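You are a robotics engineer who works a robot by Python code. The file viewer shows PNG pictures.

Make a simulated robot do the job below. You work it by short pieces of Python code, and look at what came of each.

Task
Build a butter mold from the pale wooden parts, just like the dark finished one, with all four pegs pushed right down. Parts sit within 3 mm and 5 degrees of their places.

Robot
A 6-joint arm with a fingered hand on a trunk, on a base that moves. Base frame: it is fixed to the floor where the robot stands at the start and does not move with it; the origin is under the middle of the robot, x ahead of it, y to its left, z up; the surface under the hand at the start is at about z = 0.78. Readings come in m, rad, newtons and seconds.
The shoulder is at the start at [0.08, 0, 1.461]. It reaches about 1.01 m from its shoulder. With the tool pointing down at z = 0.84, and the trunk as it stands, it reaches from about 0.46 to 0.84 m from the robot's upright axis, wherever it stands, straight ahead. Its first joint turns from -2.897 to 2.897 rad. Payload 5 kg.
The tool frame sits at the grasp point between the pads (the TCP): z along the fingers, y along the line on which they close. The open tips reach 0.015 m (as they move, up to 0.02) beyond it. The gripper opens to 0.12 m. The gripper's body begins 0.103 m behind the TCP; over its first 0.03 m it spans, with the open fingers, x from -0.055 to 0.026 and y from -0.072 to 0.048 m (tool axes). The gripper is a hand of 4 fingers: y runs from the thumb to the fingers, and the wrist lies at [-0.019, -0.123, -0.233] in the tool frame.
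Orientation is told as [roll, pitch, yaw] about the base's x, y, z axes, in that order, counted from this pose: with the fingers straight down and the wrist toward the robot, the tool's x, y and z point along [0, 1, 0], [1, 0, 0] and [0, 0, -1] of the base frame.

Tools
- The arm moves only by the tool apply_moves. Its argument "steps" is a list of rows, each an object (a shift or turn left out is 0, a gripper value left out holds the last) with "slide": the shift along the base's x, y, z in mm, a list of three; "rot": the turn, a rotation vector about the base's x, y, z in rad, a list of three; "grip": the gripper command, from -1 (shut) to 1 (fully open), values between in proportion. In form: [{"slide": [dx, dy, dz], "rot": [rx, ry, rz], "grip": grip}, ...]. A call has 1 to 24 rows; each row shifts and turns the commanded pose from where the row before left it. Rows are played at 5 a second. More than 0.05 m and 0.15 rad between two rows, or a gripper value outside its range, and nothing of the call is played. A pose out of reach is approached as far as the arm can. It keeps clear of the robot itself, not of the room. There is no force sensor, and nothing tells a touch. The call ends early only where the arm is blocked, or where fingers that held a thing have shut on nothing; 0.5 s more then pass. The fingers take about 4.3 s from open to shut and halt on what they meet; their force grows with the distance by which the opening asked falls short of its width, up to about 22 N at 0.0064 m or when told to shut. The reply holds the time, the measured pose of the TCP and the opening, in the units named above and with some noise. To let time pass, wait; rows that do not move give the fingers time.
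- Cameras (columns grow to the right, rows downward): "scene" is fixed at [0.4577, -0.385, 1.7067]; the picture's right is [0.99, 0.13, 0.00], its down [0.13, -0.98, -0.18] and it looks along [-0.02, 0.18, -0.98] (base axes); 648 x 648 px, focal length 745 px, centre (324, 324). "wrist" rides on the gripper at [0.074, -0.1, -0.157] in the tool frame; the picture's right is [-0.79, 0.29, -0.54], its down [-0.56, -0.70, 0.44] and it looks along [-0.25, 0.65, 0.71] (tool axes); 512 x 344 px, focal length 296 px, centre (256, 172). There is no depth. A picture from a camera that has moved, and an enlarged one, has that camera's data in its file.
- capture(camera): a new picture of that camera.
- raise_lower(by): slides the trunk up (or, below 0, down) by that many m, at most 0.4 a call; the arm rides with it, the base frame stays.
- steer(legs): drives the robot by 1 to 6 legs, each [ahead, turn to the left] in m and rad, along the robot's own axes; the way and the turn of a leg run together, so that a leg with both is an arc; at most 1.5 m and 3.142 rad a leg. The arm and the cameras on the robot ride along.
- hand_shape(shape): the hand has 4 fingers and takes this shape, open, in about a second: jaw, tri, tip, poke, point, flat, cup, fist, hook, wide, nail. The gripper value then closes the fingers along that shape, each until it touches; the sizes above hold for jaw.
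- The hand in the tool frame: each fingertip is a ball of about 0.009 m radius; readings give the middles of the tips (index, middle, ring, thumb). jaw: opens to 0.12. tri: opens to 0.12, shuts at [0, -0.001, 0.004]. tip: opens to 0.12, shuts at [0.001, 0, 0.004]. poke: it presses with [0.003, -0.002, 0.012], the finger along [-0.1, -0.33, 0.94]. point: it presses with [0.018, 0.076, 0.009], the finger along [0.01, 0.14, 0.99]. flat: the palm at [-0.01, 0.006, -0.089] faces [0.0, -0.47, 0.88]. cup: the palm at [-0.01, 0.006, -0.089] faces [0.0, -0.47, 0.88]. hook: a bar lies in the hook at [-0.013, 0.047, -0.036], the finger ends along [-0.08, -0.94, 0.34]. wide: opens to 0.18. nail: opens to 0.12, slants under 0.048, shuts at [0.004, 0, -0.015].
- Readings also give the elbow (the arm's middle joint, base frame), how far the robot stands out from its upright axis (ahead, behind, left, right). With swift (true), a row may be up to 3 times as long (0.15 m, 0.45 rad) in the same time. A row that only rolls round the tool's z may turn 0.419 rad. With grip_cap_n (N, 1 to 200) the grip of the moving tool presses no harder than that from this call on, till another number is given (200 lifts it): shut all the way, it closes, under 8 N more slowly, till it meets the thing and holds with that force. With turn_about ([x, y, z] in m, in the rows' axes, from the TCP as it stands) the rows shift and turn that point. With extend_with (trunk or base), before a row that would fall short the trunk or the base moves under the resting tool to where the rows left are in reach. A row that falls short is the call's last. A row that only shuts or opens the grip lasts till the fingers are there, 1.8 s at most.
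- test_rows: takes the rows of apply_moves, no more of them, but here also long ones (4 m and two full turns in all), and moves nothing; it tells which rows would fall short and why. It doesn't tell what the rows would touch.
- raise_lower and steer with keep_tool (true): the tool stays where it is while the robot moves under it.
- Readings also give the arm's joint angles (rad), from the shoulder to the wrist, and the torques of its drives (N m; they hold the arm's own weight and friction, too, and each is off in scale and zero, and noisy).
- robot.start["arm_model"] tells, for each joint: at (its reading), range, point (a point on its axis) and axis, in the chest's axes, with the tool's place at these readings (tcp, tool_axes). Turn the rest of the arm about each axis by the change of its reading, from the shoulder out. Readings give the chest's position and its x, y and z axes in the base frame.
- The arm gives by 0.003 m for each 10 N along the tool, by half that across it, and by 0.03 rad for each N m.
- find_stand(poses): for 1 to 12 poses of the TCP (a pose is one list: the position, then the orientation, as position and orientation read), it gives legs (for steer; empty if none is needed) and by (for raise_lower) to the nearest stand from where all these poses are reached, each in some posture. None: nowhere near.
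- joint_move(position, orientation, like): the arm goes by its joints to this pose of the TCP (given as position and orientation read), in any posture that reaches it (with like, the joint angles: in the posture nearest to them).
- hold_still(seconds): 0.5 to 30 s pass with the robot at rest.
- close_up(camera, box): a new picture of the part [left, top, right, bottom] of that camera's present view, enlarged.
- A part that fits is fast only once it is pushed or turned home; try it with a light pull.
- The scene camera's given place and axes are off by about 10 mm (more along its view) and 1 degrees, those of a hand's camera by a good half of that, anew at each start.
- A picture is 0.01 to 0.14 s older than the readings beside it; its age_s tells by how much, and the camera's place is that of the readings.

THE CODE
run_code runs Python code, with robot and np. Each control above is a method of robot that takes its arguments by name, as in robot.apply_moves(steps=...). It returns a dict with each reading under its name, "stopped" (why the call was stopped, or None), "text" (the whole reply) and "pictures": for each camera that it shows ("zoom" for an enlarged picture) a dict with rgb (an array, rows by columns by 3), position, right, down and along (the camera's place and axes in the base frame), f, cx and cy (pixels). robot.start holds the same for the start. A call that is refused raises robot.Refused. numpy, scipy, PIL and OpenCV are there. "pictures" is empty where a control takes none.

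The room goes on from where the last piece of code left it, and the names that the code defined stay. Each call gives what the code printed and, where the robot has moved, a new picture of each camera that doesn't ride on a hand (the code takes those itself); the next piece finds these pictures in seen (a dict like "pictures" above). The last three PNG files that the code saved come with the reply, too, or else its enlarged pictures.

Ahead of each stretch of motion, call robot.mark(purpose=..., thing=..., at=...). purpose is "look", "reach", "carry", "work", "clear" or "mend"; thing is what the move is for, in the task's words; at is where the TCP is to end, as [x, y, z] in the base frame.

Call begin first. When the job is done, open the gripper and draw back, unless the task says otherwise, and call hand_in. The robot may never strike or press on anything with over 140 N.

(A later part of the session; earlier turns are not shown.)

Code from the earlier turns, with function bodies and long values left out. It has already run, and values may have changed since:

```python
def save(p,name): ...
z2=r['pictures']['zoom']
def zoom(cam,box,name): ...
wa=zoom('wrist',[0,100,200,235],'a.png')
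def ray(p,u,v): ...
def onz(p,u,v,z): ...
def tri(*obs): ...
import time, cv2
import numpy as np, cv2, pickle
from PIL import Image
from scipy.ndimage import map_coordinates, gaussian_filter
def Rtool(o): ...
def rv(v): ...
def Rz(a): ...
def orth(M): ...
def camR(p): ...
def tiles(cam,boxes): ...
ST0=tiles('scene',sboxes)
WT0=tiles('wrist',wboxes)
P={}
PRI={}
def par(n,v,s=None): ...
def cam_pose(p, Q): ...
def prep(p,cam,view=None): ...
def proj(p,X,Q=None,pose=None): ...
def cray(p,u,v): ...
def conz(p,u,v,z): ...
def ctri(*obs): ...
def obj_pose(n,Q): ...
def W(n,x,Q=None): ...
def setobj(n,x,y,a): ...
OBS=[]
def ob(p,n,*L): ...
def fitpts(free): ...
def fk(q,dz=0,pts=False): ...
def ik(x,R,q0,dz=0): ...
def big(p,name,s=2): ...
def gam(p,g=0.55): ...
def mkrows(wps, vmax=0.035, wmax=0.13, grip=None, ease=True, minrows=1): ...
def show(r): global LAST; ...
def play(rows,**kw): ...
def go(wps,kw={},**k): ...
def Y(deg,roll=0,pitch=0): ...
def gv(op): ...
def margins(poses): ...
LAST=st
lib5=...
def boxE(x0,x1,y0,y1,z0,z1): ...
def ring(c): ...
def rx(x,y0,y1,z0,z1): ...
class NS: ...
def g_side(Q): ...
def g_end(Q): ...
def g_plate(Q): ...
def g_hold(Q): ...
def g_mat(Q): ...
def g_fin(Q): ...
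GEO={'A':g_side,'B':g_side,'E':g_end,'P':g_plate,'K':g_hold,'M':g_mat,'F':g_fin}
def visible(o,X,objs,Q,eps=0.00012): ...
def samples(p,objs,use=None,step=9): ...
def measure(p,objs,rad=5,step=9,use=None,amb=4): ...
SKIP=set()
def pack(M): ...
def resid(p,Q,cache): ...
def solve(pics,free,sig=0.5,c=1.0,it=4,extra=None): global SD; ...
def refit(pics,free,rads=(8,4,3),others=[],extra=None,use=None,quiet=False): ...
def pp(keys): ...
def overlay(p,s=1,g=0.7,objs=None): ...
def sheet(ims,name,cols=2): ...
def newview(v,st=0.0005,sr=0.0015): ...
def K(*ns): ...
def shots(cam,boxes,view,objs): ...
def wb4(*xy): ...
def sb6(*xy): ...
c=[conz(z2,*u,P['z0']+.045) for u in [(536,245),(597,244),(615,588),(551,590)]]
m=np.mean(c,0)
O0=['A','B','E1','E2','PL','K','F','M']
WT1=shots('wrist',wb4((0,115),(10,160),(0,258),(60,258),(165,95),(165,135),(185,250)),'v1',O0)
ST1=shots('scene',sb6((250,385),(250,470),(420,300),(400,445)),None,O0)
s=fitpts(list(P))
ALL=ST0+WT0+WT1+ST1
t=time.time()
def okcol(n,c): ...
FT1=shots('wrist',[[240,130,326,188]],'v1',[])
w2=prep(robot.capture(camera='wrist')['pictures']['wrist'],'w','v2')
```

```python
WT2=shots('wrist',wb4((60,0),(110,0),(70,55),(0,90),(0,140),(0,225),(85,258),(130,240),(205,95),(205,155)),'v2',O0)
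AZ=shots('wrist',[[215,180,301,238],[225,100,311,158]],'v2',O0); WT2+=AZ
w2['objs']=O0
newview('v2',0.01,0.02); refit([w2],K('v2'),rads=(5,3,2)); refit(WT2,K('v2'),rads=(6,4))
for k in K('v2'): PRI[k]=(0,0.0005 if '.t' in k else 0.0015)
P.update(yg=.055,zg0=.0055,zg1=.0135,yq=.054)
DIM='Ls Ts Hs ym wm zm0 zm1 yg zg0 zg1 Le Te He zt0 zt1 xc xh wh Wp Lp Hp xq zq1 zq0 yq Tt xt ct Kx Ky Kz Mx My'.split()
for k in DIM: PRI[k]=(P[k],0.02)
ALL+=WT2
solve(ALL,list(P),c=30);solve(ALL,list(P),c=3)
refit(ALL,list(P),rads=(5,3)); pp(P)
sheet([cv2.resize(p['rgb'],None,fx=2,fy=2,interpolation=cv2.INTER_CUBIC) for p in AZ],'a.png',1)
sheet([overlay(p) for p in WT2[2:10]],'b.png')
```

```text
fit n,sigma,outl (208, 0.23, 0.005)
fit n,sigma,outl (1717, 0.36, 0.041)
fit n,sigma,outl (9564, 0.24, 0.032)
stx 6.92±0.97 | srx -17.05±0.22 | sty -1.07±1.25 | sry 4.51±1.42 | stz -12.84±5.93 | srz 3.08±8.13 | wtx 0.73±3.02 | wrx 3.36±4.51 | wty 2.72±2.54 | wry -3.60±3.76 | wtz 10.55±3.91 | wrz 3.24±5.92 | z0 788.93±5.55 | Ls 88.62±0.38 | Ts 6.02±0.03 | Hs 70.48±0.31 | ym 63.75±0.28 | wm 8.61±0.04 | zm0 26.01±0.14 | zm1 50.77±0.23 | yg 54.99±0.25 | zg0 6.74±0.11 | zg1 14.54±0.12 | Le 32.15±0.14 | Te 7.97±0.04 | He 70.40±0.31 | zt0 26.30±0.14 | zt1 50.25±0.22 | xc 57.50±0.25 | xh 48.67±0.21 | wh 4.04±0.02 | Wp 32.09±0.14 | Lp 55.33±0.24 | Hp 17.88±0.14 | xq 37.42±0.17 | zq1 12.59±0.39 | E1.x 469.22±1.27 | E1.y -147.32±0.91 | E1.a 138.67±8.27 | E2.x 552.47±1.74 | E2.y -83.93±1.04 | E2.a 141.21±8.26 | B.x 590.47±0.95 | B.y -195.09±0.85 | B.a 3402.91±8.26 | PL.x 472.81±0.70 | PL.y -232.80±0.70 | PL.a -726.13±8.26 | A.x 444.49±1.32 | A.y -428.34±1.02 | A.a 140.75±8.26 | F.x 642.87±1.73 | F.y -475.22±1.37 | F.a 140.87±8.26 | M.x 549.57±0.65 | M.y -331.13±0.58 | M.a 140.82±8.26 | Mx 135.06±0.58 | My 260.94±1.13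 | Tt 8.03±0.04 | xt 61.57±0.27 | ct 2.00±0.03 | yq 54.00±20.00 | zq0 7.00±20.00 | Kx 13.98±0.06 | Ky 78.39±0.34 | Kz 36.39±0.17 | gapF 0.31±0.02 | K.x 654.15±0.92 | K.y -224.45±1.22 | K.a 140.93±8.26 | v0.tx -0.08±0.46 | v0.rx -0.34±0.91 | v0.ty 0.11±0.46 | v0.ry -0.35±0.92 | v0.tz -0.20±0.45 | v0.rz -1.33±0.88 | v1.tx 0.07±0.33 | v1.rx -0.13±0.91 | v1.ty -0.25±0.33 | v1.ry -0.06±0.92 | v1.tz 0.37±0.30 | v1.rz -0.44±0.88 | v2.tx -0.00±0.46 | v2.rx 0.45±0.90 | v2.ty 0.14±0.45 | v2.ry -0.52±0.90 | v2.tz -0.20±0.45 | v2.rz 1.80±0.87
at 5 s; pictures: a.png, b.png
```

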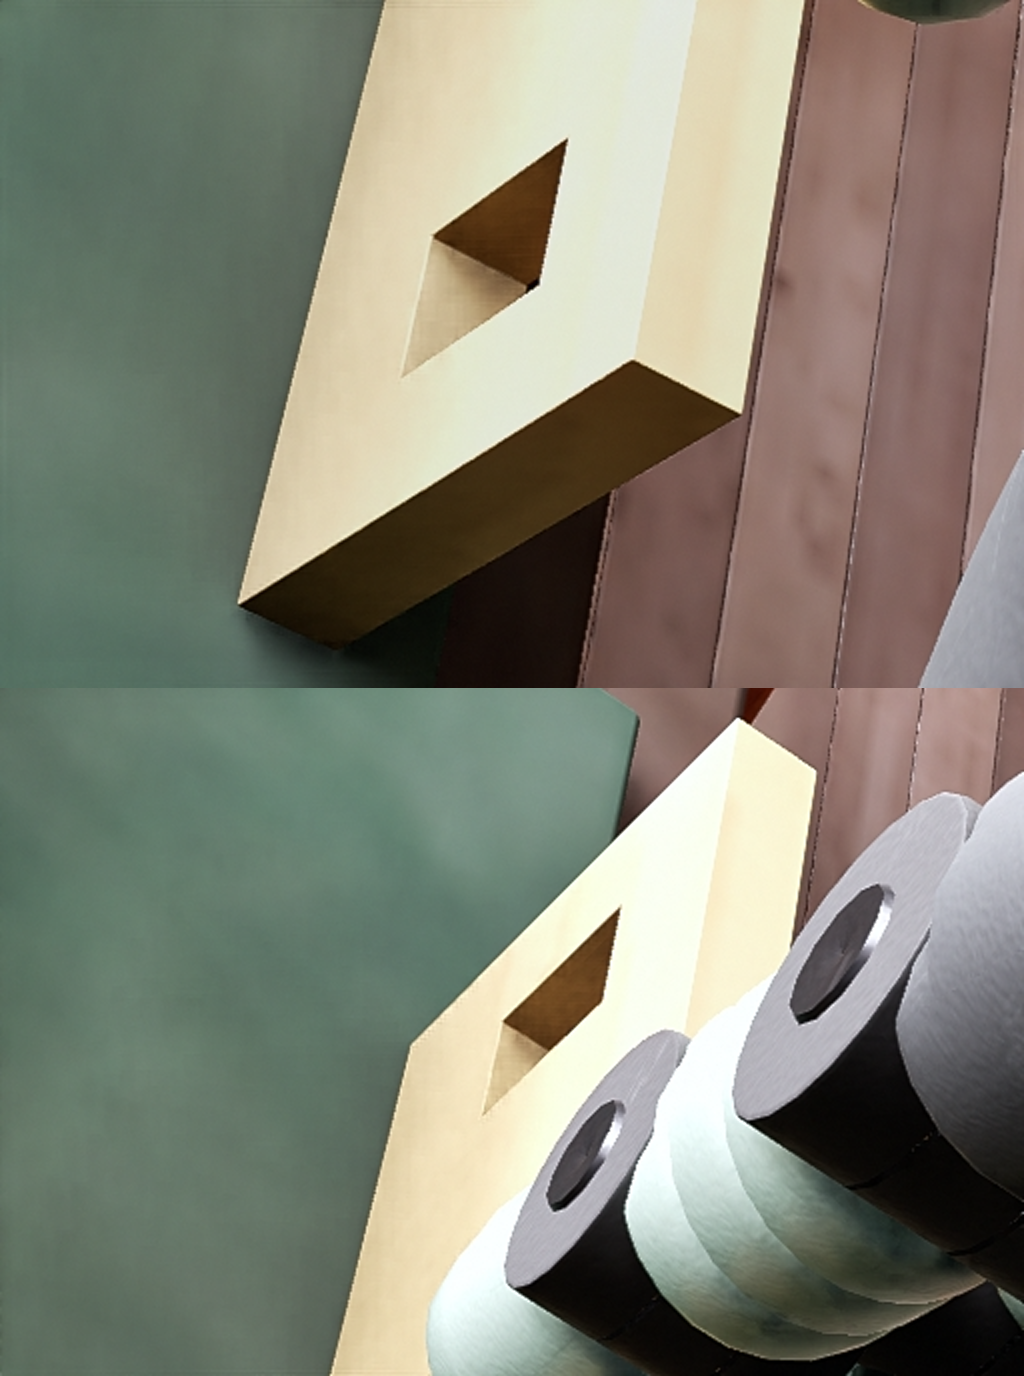

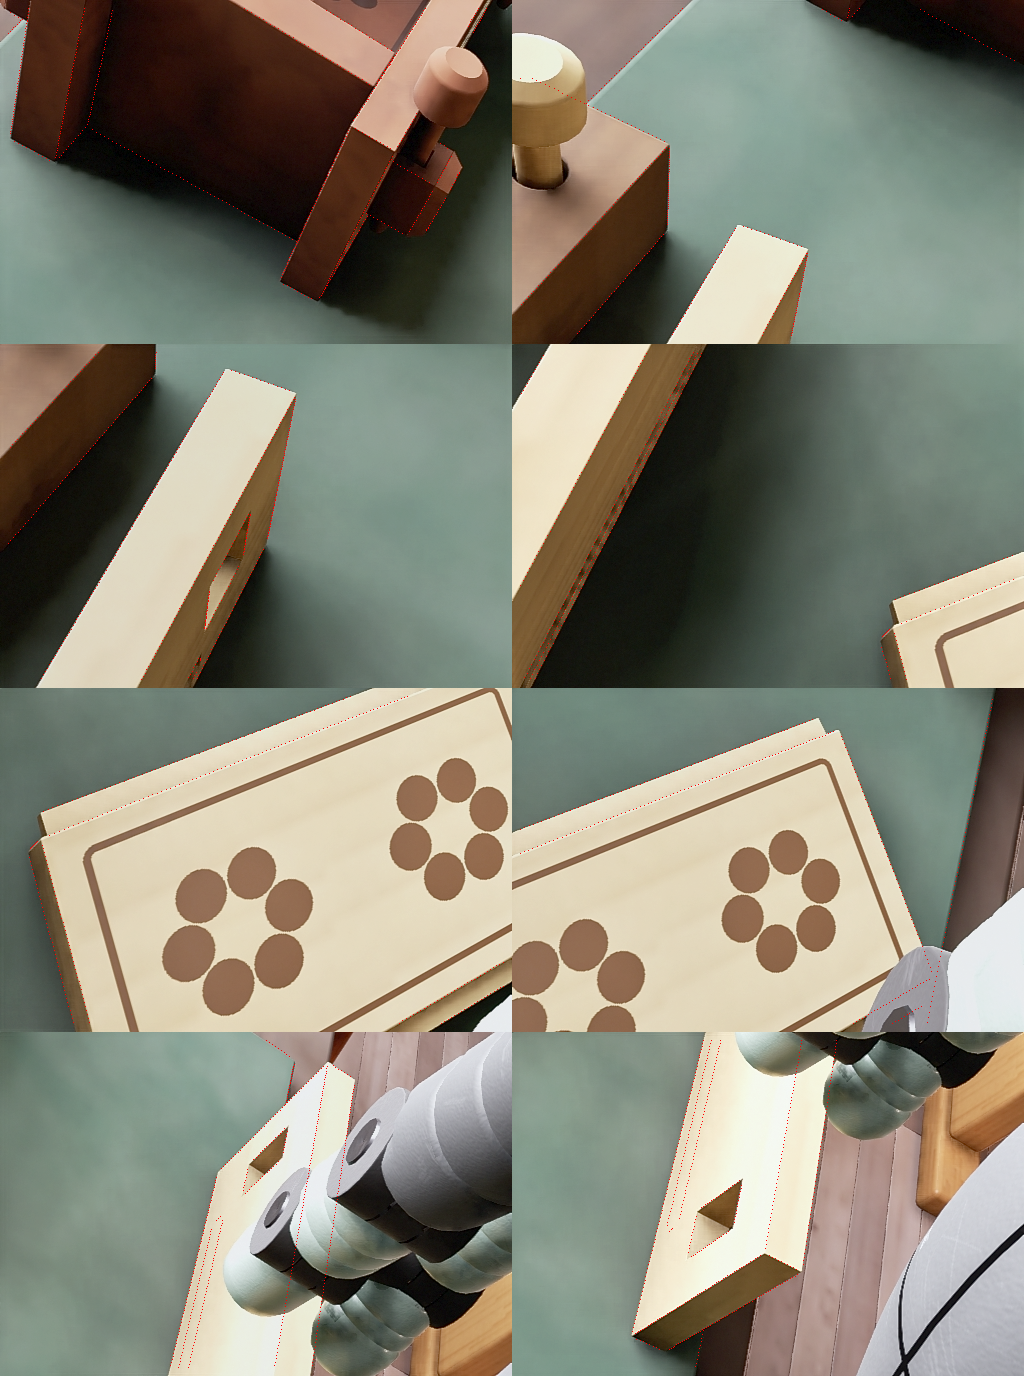

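```python
P['A.a']+=np.pi
for dz in (-0.03,0,0.03,0.06):
  q=np.array(LAST['joint angles']); print('dz',dz)
  for n,x,yaw in [('mid',[.47,-.33,.90],-125),('A up',[.4445,-.428,.885],-172),('A',[.4445,-.428,.845],-172),('A+',[.441,-.403,.845],-172),('Apl',[.49,-.222,.85],-165),('Apl',[.517,-.215,.845],-165)]:
    q,e,m=ik(np.array(x),Y(yaw),q,dz); print(n,yaw,q,round(e,4),round(m,3))
def tipsW(r): return np.array(r['fingertips'])@Rtool(r['orientation']).T+np.array(r['position'])
def ballpts(p,c,rad=0.009,n=120):
    o,R=cam_pose(p,P);d=c-o;L=np.linalg.norm(d);d/=L;a=np.cross(d,[0.3,0.2,1]);a/=np.linalg.norm(a);b=np.cross(d,a);t=np.linspace(0,2*np.pi,n)
    return proj(p,c+rad/np.sqrt(1-(rad/L)**2)*(np.outer(np.cos(t),a)+np.outer(np.sin(t),b)))
def drawtips(p,r,s=2,im=None):
    if im is None: im=cv2.resize(gam(p,0.7)['rgb'],None,fx=s,fy=s,interpolation=cv2.INTER_CUBIC)
    for c in tipsW(r):
        for u in ballpts(p,c): cv2.circle(im,tuple(int(a) for a in u*s),1,(255,0,0),-1)
    return im
FT2=shots('wrist',[[240,130,326,188]],'v2',[]); SF2=shots('scene',sb6((285,330)),None,[])
R2=LAST
sheet([drawtips(FT2[0],LAST)],'a.png'); sheet([drawtips(SF2[0],LAST)],'b.png')
```

```text
dz -0.03
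mid -125 [ 0.4555  0.3142  0.      1.5982 -0.6894 -1.9342  1.4795] 0.0 0.073
A up -172 [ 0.6801  0.6631  0.      0.9746 -0.5194 -2.0527  2.175 ] 0.0 -0.046
A -172 [ 0.6801  0.6803  0.      0.8254 -0.4905 -1.937   2.2451] 0.0 0.07
A+ -172 [ 0.6515  0.6104  0.      0.9523 -0.4901 -2.0007  2.2432] 0.0 0.006
Apl -165 [ 0.3159  0.4435  0.      1.2502 -0.4225 -2.2123  2.3987] 0.0 -0.205
Apl -165 [ 0.2898  0.5137  0.      1.1199 -0.3909 -2.1674  2.4573] 0.0 -0.16
dz 0
mid -125 [ 0.4555  0.3002  0.      1.5296 -0.6715 -1.8699  1.5345] 0.0 0.137
A up -172 [ 0.6801  0.6737  0.      0.8671 -0.4972 -1.968   2.2271] 0.0 0.039
A -172 [ 0.6801  0.7139  0.      0.672  -0.4725 -1.8308  2.3034] 0.0 0.176
A+ -172 [ 0.6515  0.6305  0.      0.8271 -0.4705 -1.9075  2.2956] 0.0 0.1
Apl -165 [ 0.3159  0.4466  0.      1.1575 -0.398  -2.1301  2.4421] 0.0 -0.123
Apl -165 [ 0.2898  0.5231  0.      1.0158 -0.3693 -2.0795  2.4986] 0.0 -0.072
dz 0.03
mid -125 [ 0.4555  0.2923  0.      1.4529 -0.6573 -1.8033  1.5885] 0.0 0.204
A up -172 [ 0.6801  0.6998  0.      0.7291 -0.4781 -1.8691  2.2829] 0.0 0.138
A -172 [ 0.6801  0.7985  0.      0.4104 -0.4579 -1.6726  2.384 ] 0.0 0.335
A+ -172 [ 0.6515  0.6716  0.      0.6597 -0.4543 -1.7944  2.3542] 0.0 0.213
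Apl -165 [ 0.3159  0.4586  0.      1.0495 -0.3775 -2.0412  2.4837] 0.0 -0.034
Apl -165 [ 0.2898  0.5444  0.      0.8898 -0.351  -1.9815  2.5397] 0.0 0.026
dz 0.06
mid -125 [ 0.4555  0.2909  0.      1.3672 -0.6467 -1.7341  1.6424] 0.0 0.273
A up -172 [ 0.6801  0.758   0.      0.5242 -0.4623 -1.7382  2.3512] 0.0 0.269
A -172 [ 0.6812  0.8558  0.      0.2081 -0.4552 -1.5204  2.4479] 0.0101 0.173
A+ -172 [ 0.6515  0.7844  0.      0.3387 -0.4425 -1.6066  2.4451] 0.0 0.304
Apl -165 [ 0.3159  0.4823  0.      0.9201 -0.3604 -1.9427  2.5255] 0.0 0.064
Apl -165 [ 0.2898  0.5841  0.      0.7273 -0.3357 -1.8658  2.5837] 0.0 0.141
at 5 s; pictures: a.png, b.png
```

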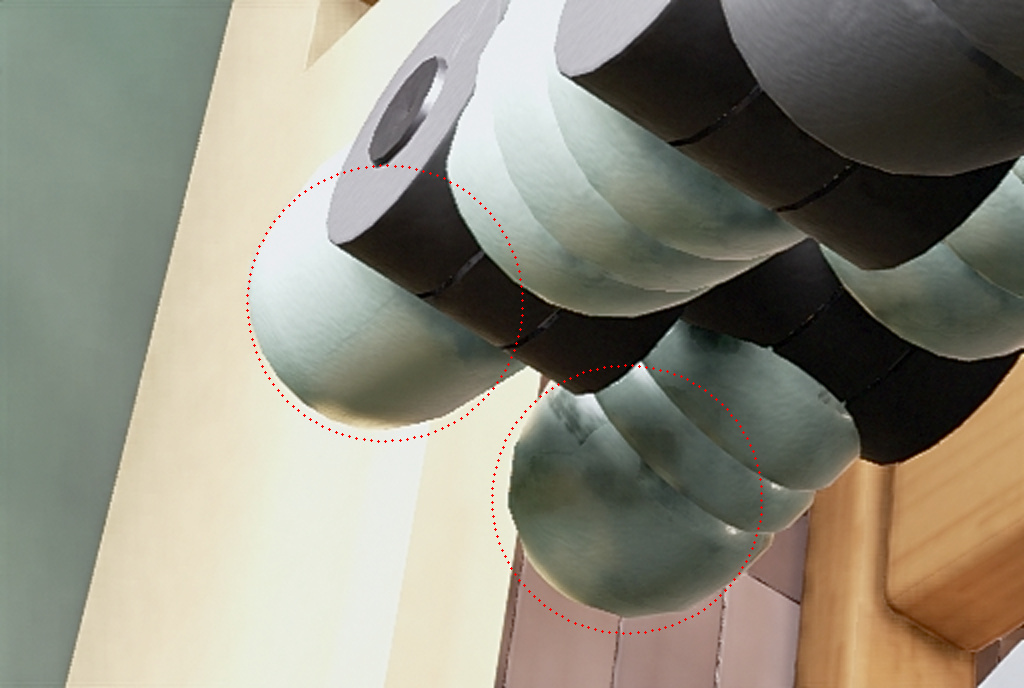

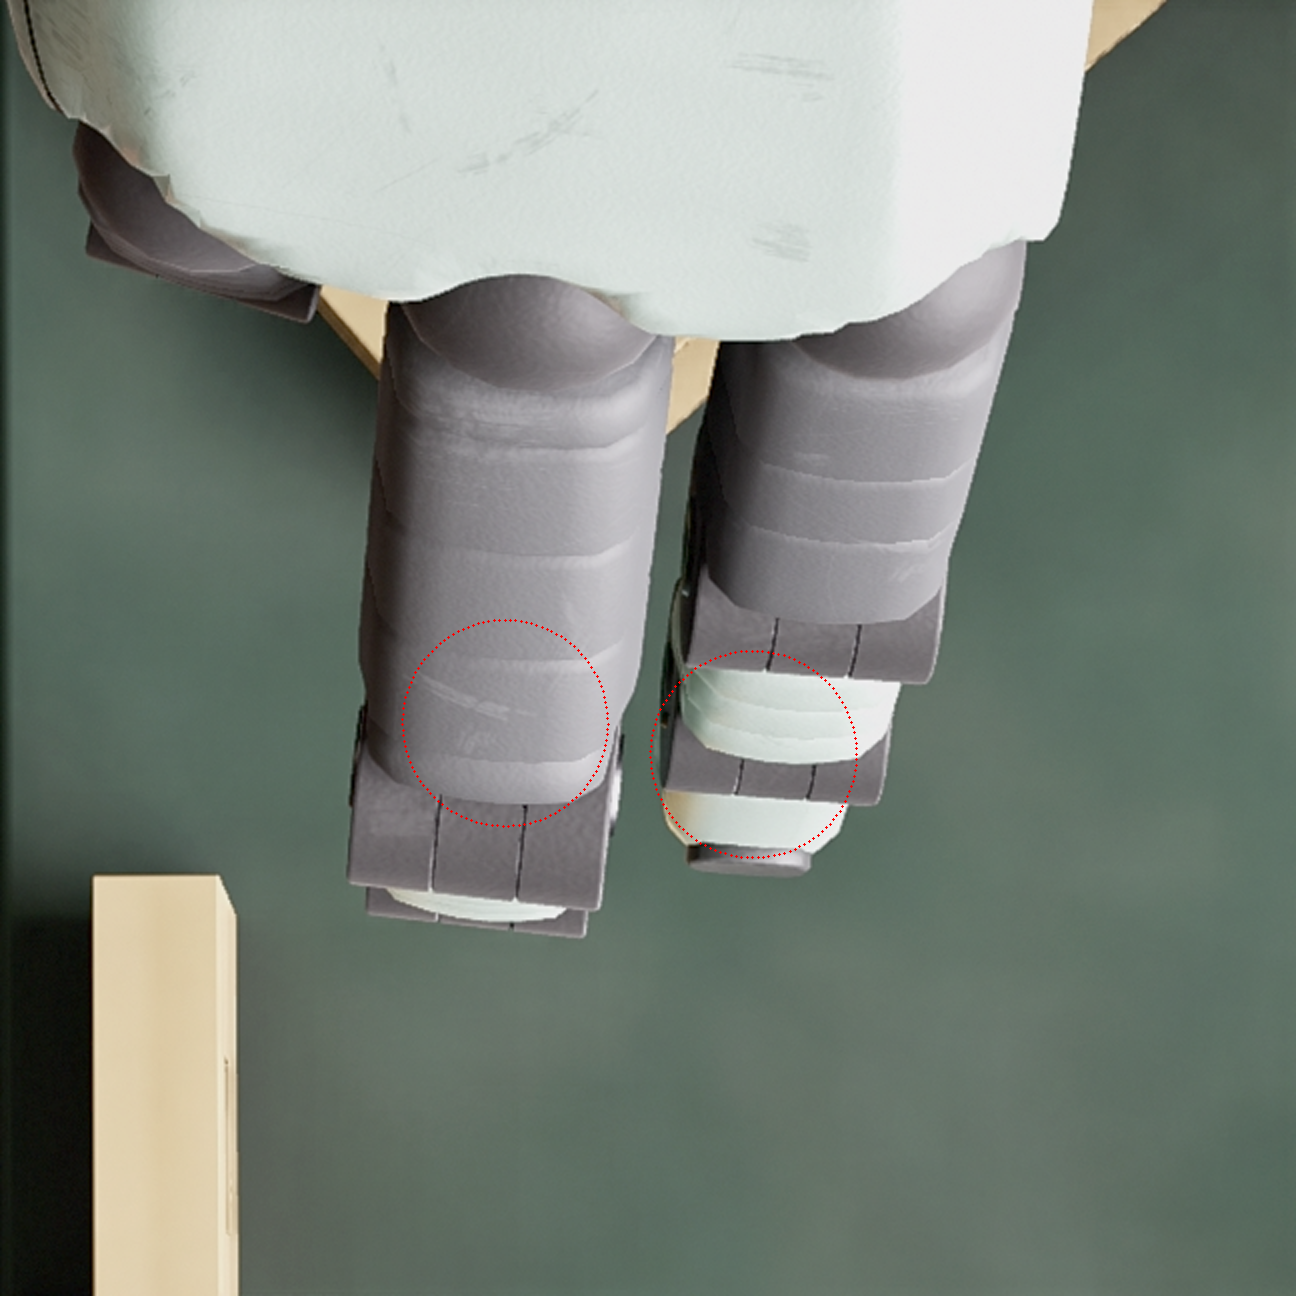

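```python
TW2=tipsW(R2)
def extra(Q):
    p=dict(FT2[0],view=None)
    return ((proj(p,TW2[:2],Q)-np.array([[378,298],[632,492]])/2)/4).ravel()
refit(ALL,list(P),rads=(3,),extra=extra); pp(['z0','Hs','Le','wtx','wty','wtz','wrx','wry','wrz']+K('PL','B'))
Rg=Y(np.degrees(P['PL.a'])-90); xg=W('PL',[-0.004,0,0.016])-Rg@[0,-0.0012,0]; print(xg)
rows,poses=mkrows([(xg+[0,0,0.03],Rg)]); print(margins(poses))
r=play(rows)
w3=prep(robot.capture(camera='wrist')['pictures']['wrist'],'w','v3'); newview('v3'); sheet([drawtips(w3,LAST,2,overlay(w3,2,objs=O0))],'a.png')
```

```text
fit n,sigma,outl (9725, 0.25, 0.032)
z0 788.24±1.42 | Hs 70.44±0.30 | Le 32.14±0.14 | wtx 0.23±0.74 | wty 3.01±0.88 | wtz 11.16±1.02 | wrx 2.90±3.55 | wry -3.18±3.00 | wrz 3.88±4.79 | PL.x 472.86±0.70 | PL.y -232.77±0.67 | PL.a -726.97±6.68 | B.x 590.52±0.92 | B.y -195.17±0.76 | B.a 3402.04±6.66
[ 0.4691 -0.231   0.8042]
[0.26, 0.22, 0.19, 0.15, 0.12, 0.1, 0.09]
t 7.0 stopped None pos [0.4672, -0.2307, 0.8348] ori [0.001, 0.003, -2.298] open 0.1187 | err mm [-1.9  0.3  0.6] mrad [ 1.6 -2.7 -0.2] chest [-0.0007, 0.0, 1.4607]
at 7 s; pictures: scene, a.png
```

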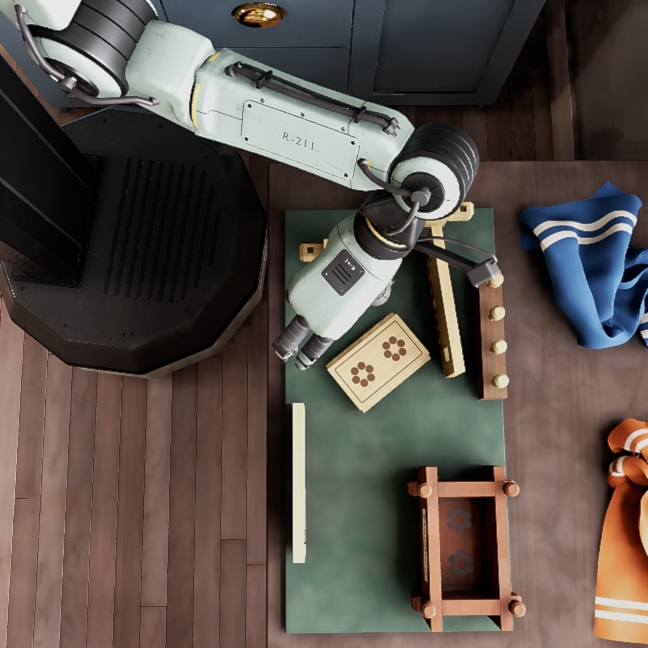

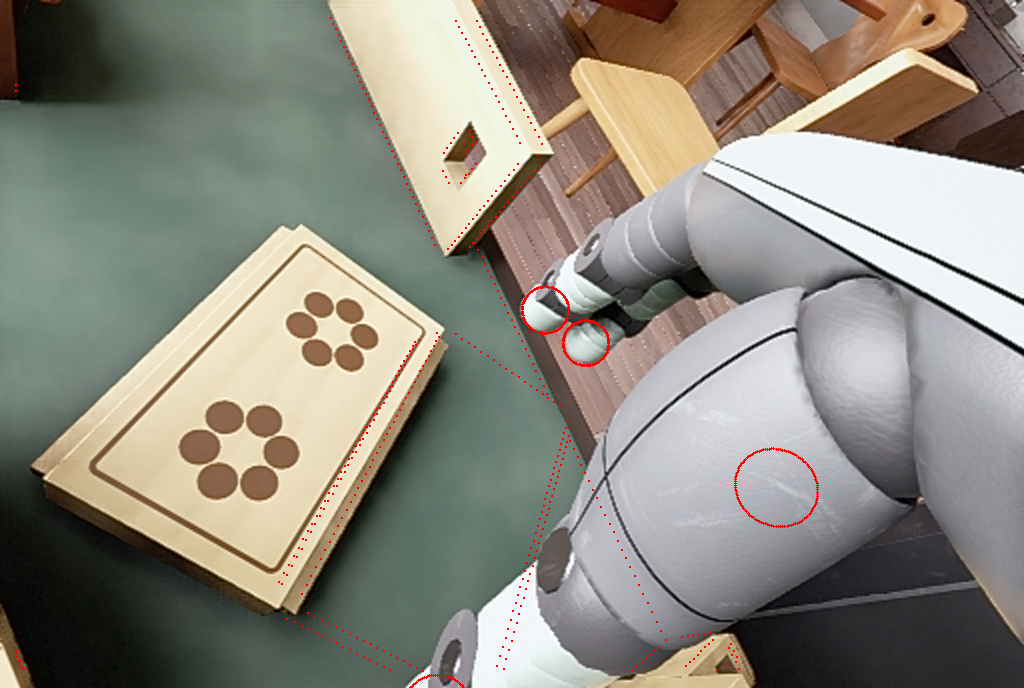

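```python
S3=prep(seen['scene'],'s')
c=[conz(w3,u/2,v/2,P['z0']+P['Hp']) for u,v in [(301,225),(445,327),(284,607),(44,478)]]; print(np.array(c))
m=np.mean(c,0); dx=(c[0]-c[1])+(c[3]-c[2]); setobj('P2',m[0],m[1],np.arctan2(dx[1],dx[0]))
O1=['A','B','E1','E2','P2','K','F','M']
WT3=shots('wrist',wb4((10,175),(60,225),(100,105),(110,160),(160,0),(170,50),(0,258),(0,0)),'v3',O1)
ST3=shots('scene',sb6((324,308),(400,280),(410,200),(280,200),(250,390),(400,450),(430,290)),None,O1)
w3['objs']=O1
newview('v3',0.01,0.02); refit([w3],K('v3','P2'),rads=(4,3,2)); refit(WT3+ST3,K('v3','P2'),rads=(8,5,4))
for k in K('v3'): PRI[k]=(0,0.0005 if '.t' in k else 0.0015)
ALL+=WT3+ST3
solve(ALL,list(P),c=30,extra=extra);solve(ALL,list(P),c=3,extra=extra)
refit(ALL,list(P),rads=(4,3),extra=extra); pp(P)
sheet([overlay(p) for p in WT3[:6]],'a.png');sheet([overlay(p) for p in ST3[:4]],'b.png')
```

```text
[[ 0.5076 -0.339   0.8061]
 [ 0.4601 -0.2953  0.8061]
 [ 0.5366 -0.2136  0.8061]
 [ 0.5848 -0.2586  0.8061]]
fit n,sigma,outl (183, 0.22, 0.016)
fit n,sigma,outl (2895, 0.35, 0.045)
fit n,sigma,outl (12605, 0.27, 0.031)
stx 6.77±0.57 | srx -17.03±0.20 | sty -1.71±0.54 | sry 5.72±0.92 | stz -8.25±1.87 | srz 9.05±5.19 | wtx -0.25±0.56 | wrx -0.35±2.80 | wty 2.10±0.64 | wry -1.32±2.36 | wtz 11.46±0.69 | wrz 7.90±3.80 | z0 790.74±0.91 | Ls 88.03±0.22 | Ts 5.98±0.02 | Hs 69.99±0.18 | ym 63.32±0.16 | wm 8.55±0.03 | zm0 25.74±0.09 | zm1 50.46±0.14 | yg 54.65±0.15 | zg0 6.65±0.10 | zg1 14.43±0.10 | Le 31.92±0.08 | Te 7.92±0.02 | He 69.90±0.18 | zt0 26.10±0.10 | zt1 49.88±0.14 | xc 57.10±0.15 | xh 48.36±0.12 | wh 4.01±0.01 | Wp 31.88±0.08 | Lp 55.01±0.14 | Hp 17.59±0.08 | xq 37.17±0.11 | zq1 12.64±0.29 | E1.x 470.45±0.84 | E1.y -147.48±0.52 | E1.a 133.07±5.28 | E2.x 553.52±1.14 | E2.y -84.99±0.64 | E2.a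 135.15±5.28 | B.x 590.60±0.63 | B.y -195.64±0.58 | B.a 3396.81±5.27 | PL.x 473.46±0.46 | PL.y -232.40±0.42 | PL.a -732.42±5.29 | A.x 444.16±0.77 | A.y -426.47±0.65 | A.a 3276.16±5.27 | F.x 640.94±1.08 | F.y -474.22±0.89 | F.a 134.84±5.27 | M.x 549.15±0.39 | M.y -330.45±0.42 | M.a 134.74±5.27 | Mx 134.17±0.34 | My 259.29±0.66 | Tt 7.98±0.02 | xt 61.16±0.16 | ct 1.98±0.03 | yq 54.00±20.00 | zq0 7.00±20.00 | Kx 13.89±0.04 | Ky 77.87±0.20 | Kz 36.16±0.12 | gapF 0.32±0.02 | K.x 653.66±0.60 | K.y -225.19±0.84 | K.a 134.70±5.27 | v0.tx 0.14±0.41 | v0.rx -0.68±0.80 | v0.ty 0.25±0.38 | v0.ry -0.88±0.83 | v0.tz -0.54±0.41 | v0.rz -1.07±0.76 | v1.tx -0.07±0.31 | v1.rx -0.66±0.81 | v1.ty -0.28±0.33 | v1.ry -0.10±0.82 | v1.tz 0.56±0.29 | v1.rz -0.17±0.76 | v2.tx -0.26±0.30 | v2.rx -0.08±0.79 | v2.ty 0.41±0.29 | v2.ry -0.09±0.78 | v2.tz 0.48±0.27 | v2.rz 1.97±0.75 | v3.tx 0.18±0.40 | v3.rx 0.22±0.86 | v3.ty -0.38±0.41 | v3.ry -1.90±0.81 | v3.tz -0.52±0.43 | v3.rz -0.59±0.78 | P2.x 524.08±0.33 | P2.y -276.29±0.35 | P2.a -769.46±5.30
at 7 s; pictures: a.png, b.png
```

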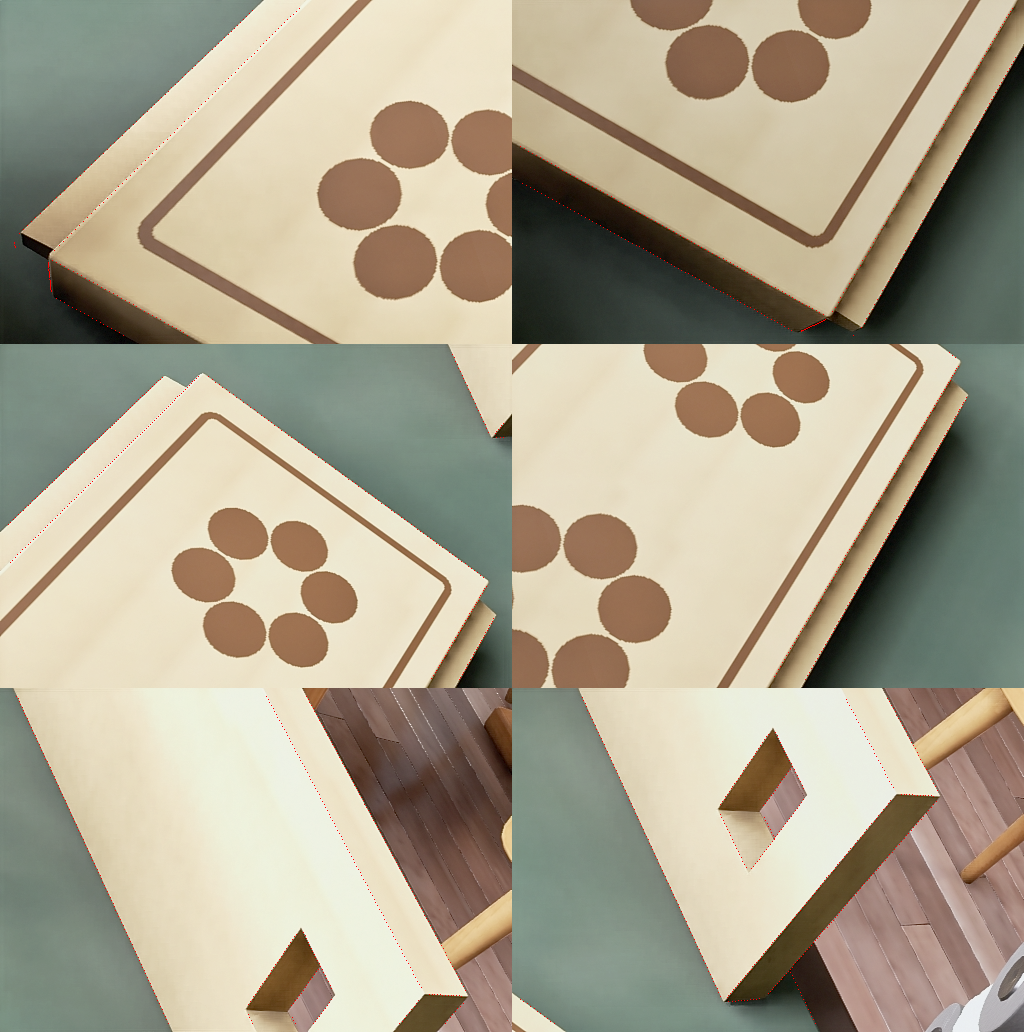

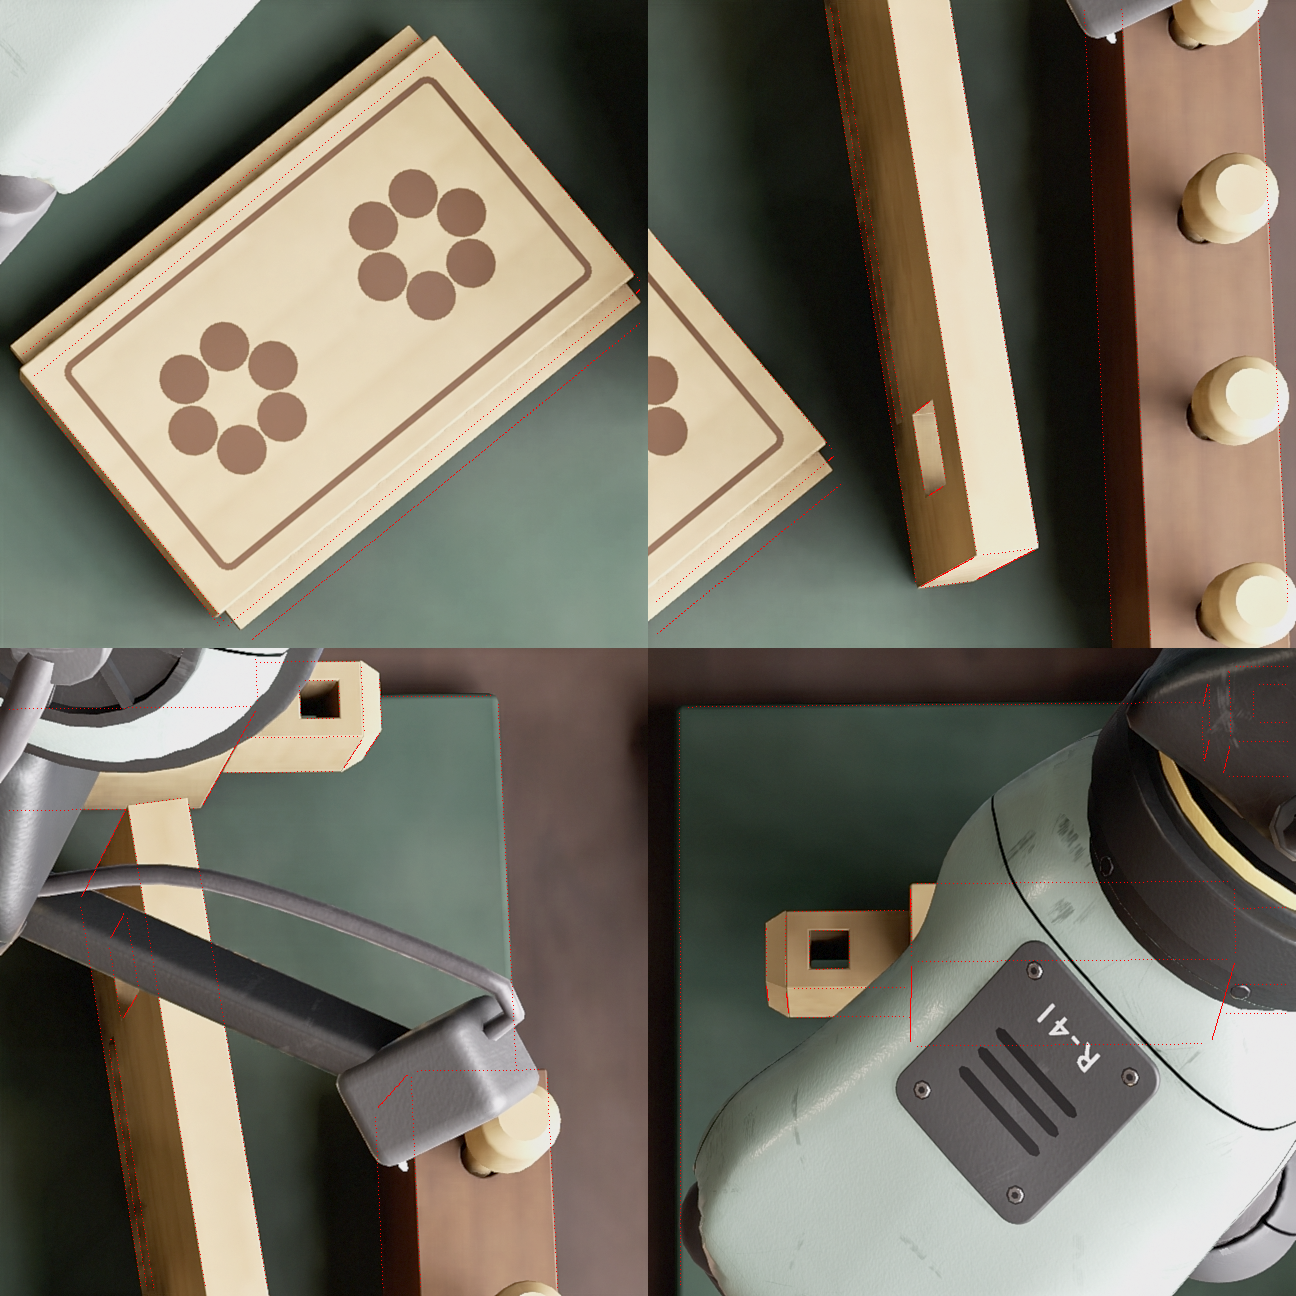

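```python
m=W('P2',[-0.0033,0,0]);P['P2.x'],P['P2.y']=m[:2]
refit(ST3[:2],K('P2'),rads=(8,5,3),use=['P2'])
newview('v3',0.01,0.02)
SV=list(OBS);OBS[:]=[]
ob(WT3[0],'P2',('Wp,Lp,Hp',(50,255)));ob(WT3[1],'P2',('-Wp,Lp,Hp',(318,316)));ob(WT3[2],'P2',('Wp,-Lp,Hp',(202,29)),('-Wp,-Lp,Hp',(489,237)))
ob(WT3[5],'A',('Ts,-Ls,Hs',(427,108)),('-Ts,-Ls,Hs',(385,106)),('-Ts,-Ls,0',(212,312)))
fitpts(K('v3'));OBS[:]=SV
refit(WT3+ST3,K('v3','P2'),rads=(6,4))
for k in K('v3'): PRI[k]=(0,0.0005 if '.t' in k else 0.0015)
solve(ALL,list(P),c=30,extra=extra);solve(ALL,list(P),c=3,extra=extra)
refit(ALL,list(P),rads=(4,3),extra=extra); pp(P)
def onplane(p,u,v,n,ax,val):
    o,d=cray(p,u,v);t,R=obj_pose(n,P);o=(o-t)@R;d=d@R;return (o+d*(val-o[ax])/d[ax])*1000
print(onplane(WT3[0],21,233,'P2',0,P['xq']),onplane(WT3[0],23,247,'P2',0,P['xq']),onplane(WT3[1],349,327,'P2',0,-P['xq']),onplane(WT3[2],164,32,'P2',2,P['zq1']),onplane(WT3[2],496,271,'P2',2,P['zq1']))
TZ=shots('wrist',[[0,205,86,263],[100,270,186,328]],'v3',O1)
sheet([cv2.resize(gam(p,.5)['rgb'],None,fx=2,fy=2,interpolation=cv2.INTER_CUBIC) for p in TZ],'b.png',1)
sheet([overlay(p) for p in WT3[:6]],'a.png');sheet([overlay(p) for p in ST3[:2]],'c.png')
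```

```text
fit n,sigma,outl (333, 0.35, 0.0)
fit n,sigma,outl (2941, 0.36, 0.108)
fit n,sigma,outl (12622, 0.26, 0.036)
stx 6.80±0.57 | srx -17.11±0.19 | sty -1.37±0.54 | sry 5.63±0.91 | stz -7.67±1.87 | srz 8.51±5.16 | wtx -0.06±0.55 | wrx 0.50±2.79 | wty 2.30±0.63 | wry -1.94±2.35 | wtz 11.93±0.69 | wrz 6.88±3.78 | z0 790.59±0.91 | Ls 87.99±0.22 | Ts 5.98±0.02 | Hs 69.97±0.18 | ym 63.29±0.16 | wm 8.55±0.03 | zm0 25.73±0.09 | zm1 50.44±0.14 | yg 54.62±0.15 | zg0 6.65±0.10 | zg1 14.43±0.10 | Le 31.91±0.08 | Te 7.91±0.02 | He 69.88±0.19 | zt0 26.10±0.10 | zt1 49.86±0.14 | xc 57.07±0.15 | xh 48.33±0.12 | wh 4.01±0.01 | Wp 31.85±0.08 | Lp 54.99±0.14 | Hp 17.57±0.09 | xq 37.17±0.11 | zq1 12.53±0.29 | E1.x 470.39±0.83 | E1.y -147.90±0.52 | E1.a 133.57±5.25 | E2.x 553.38±1.13 | E2.y -85.40±0.65 | E2.a 135.73±5.25 | B.x 590.49±0.62 | B.y -195.97±0.59 | B.a 3397.38±5.24 | PL.x 473.43±0.45 | PL.y -232.77±0.42 | PL.a -731.98±5.25 | A.x 444.26±0.77 | A.y -426.73±0.65 | A.a 3276.89±5.24 | F.x 640.97±1.08 | F.y -474.37±0.89 | F.a 135.39±5.24 | M.x 549.15±0.40 | M.y -330.73±0.43 | M.a 135.29±5.24 | Mx 134.10±0.34 | My 259.15±0.66 | Tt 7.97±0.02 | xt 61.13±0.16 | ct 1.98±0.03 | yq 54.00±20.00 | zq0 7.00±20.00 | Kx 13.88±0.04 | Ky 77.83±0.20 | Kz 36.14±0.12 | gapF 0.32±0.02 | K.x 653.55±0.60 | K.y -225.47±0.84 | K.a 135.28±5.24 | v0.tx 0.00±0.41 | v0.rx -0.64±0.81 | v0.ty 0.21±0.38 | v0.ry -0.71±0.83 | v0.tz -0.60±0.40 | v0.rz -1.96±0.77 | v1.tx -0.03±0.31 | v1.rx -0.54±0.82 | v1.ty -0.27±0.33 | v1.ry -0.07±0.82 | v1.tz 0.57±0.29 | v1.rz -1.04±0.78 | v2.tx -0.01±0.31 | v2.rx 0.04±0.79 | v2.ty 0.26±0.29 | v2.ry -0.16±0.79 | v2.tz 0.53±0.27 | v2.rz 1.10±0.77 | v3.tx 0.01±0.41 | v3.rx 0.02±0.88 | v3.ty -0.20±0.42 | v3.ry -1.51±0.91 | v3.tz -0.53±0.43 | v3.rz 2.09±0.93 | P2.x 523.72±0.34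 | P2.y -276.27±0.35 | P2.a -765.42±5.30
[37.1731 52.977  12.0734] [37.1731 52.9937  6.2277] [-37.1731  52.8913  11.6977] [ 37.1627 -53.1465  12.5338] [-37.125  -53.3316  12.5338]
at 7 s; pictures: b.png, a.png, c.png
```

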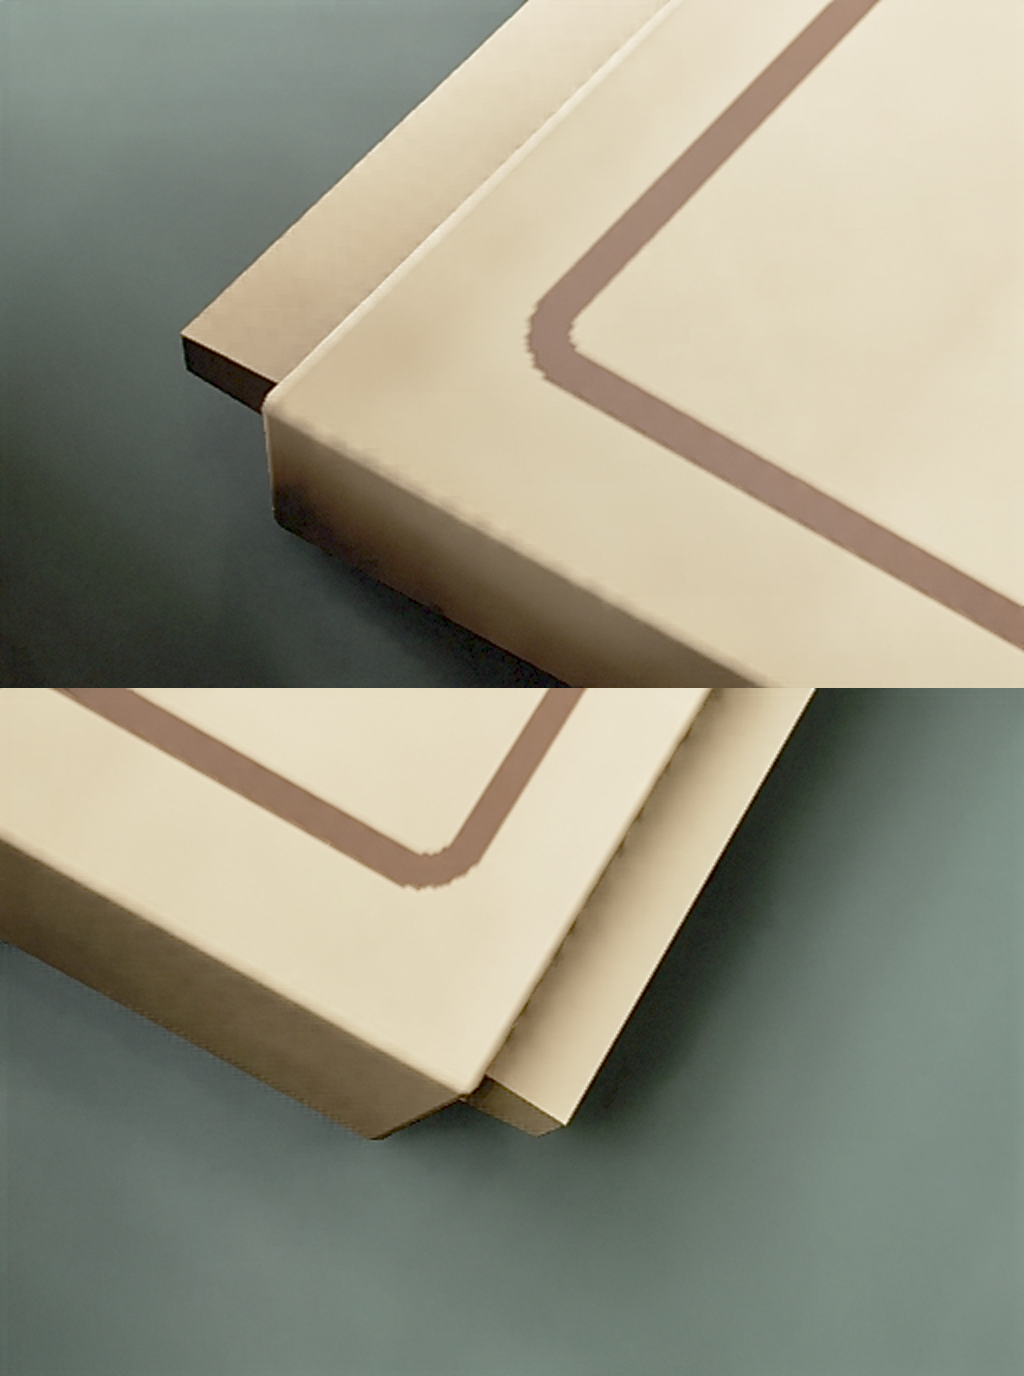

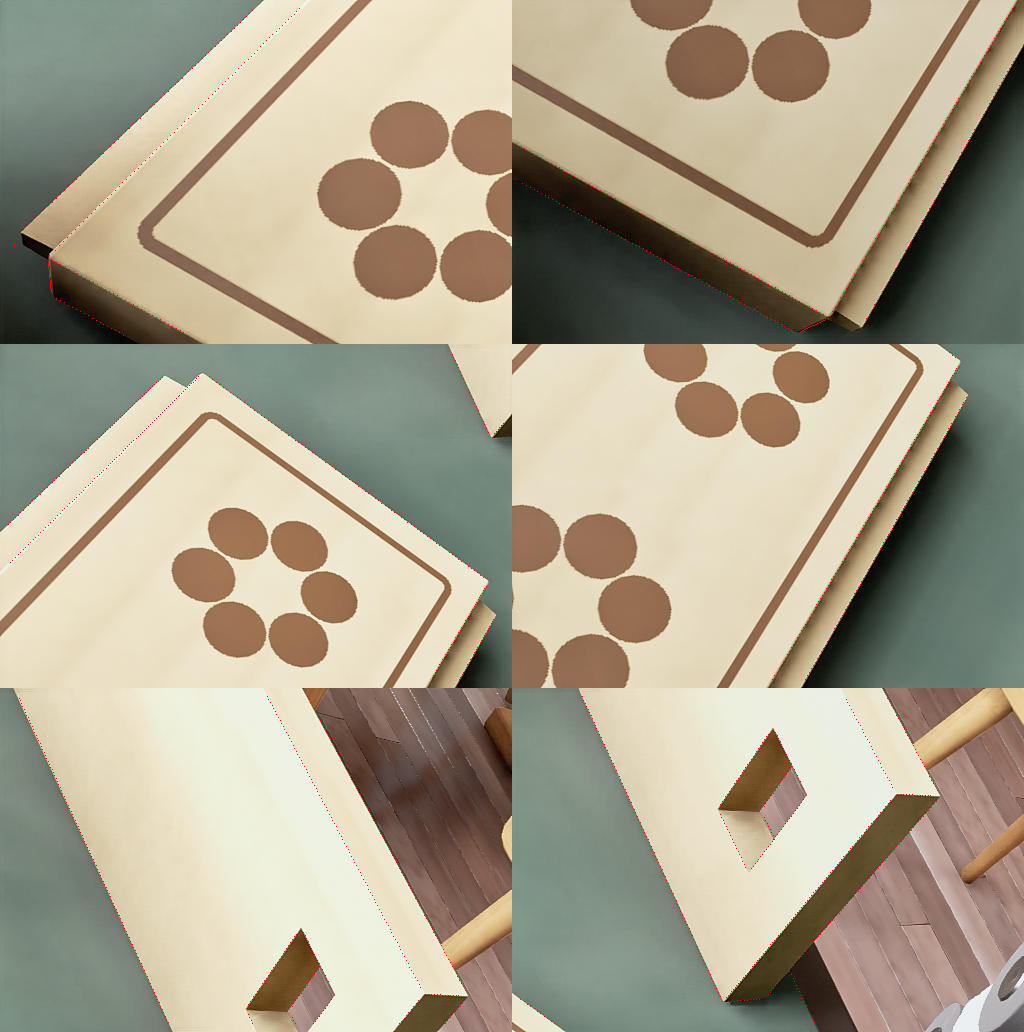

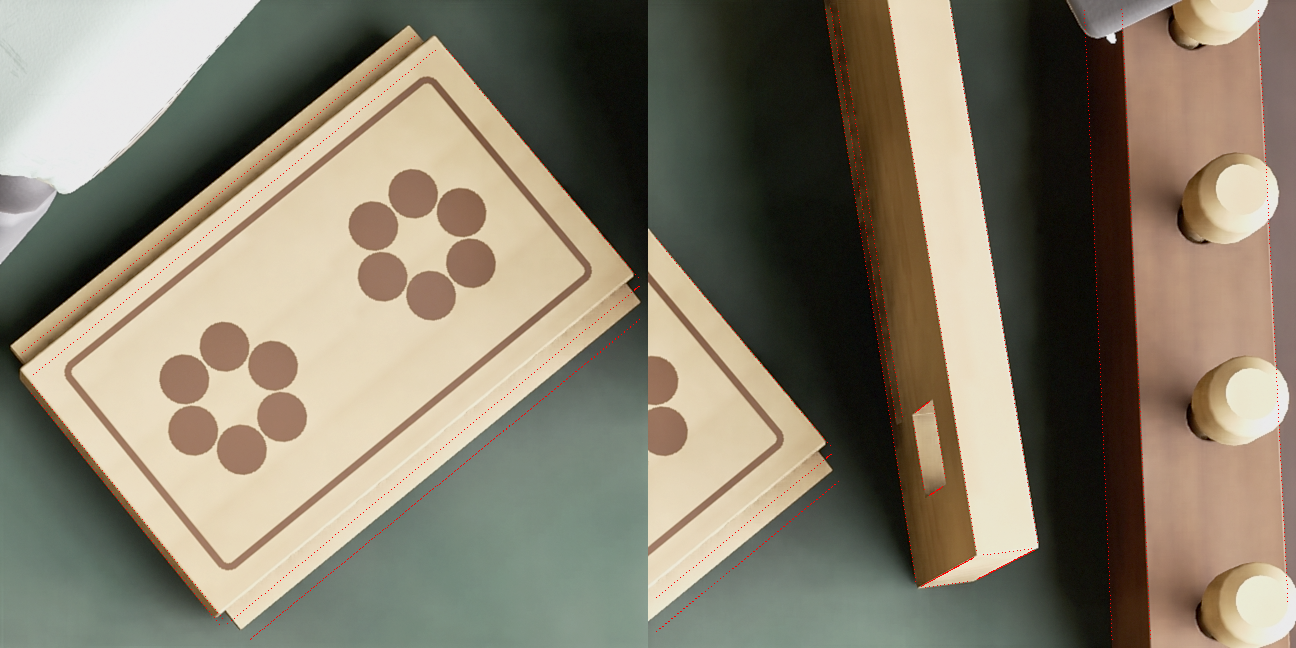

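```python
print(WT3[0]['age_s'],ST3[0]['age_s'],TZ[0]['age_s'])
show(robot.hold_still(seconds=0.6))
w4=prep(robot.capture(camera='wrist')['pictures']['wrist'],'w','v4'); newview('v4'); sheet([overlay(w4,2,objs=O1)],'a.png')
print(w3['position'],w4['position'],w4['age_s'])
```

```text
0.119 0.14 0.119
t 7.9 stopped None pos [0.4677, -0.2304, 0.8347] ori [0.001, 0.001, -2.296] open 0.1187 | err mm [-1.4  0.6  0.5] mrad [ 0.1 -1.4  1.8] chest [-0.0006, 0.0001, 1.4607]
[ 0.5904 -0.2057  0.9919] [ 0.5904 -0.2057  0.992 ] 0.12
at 8 s; pictures: scene, a.png
```

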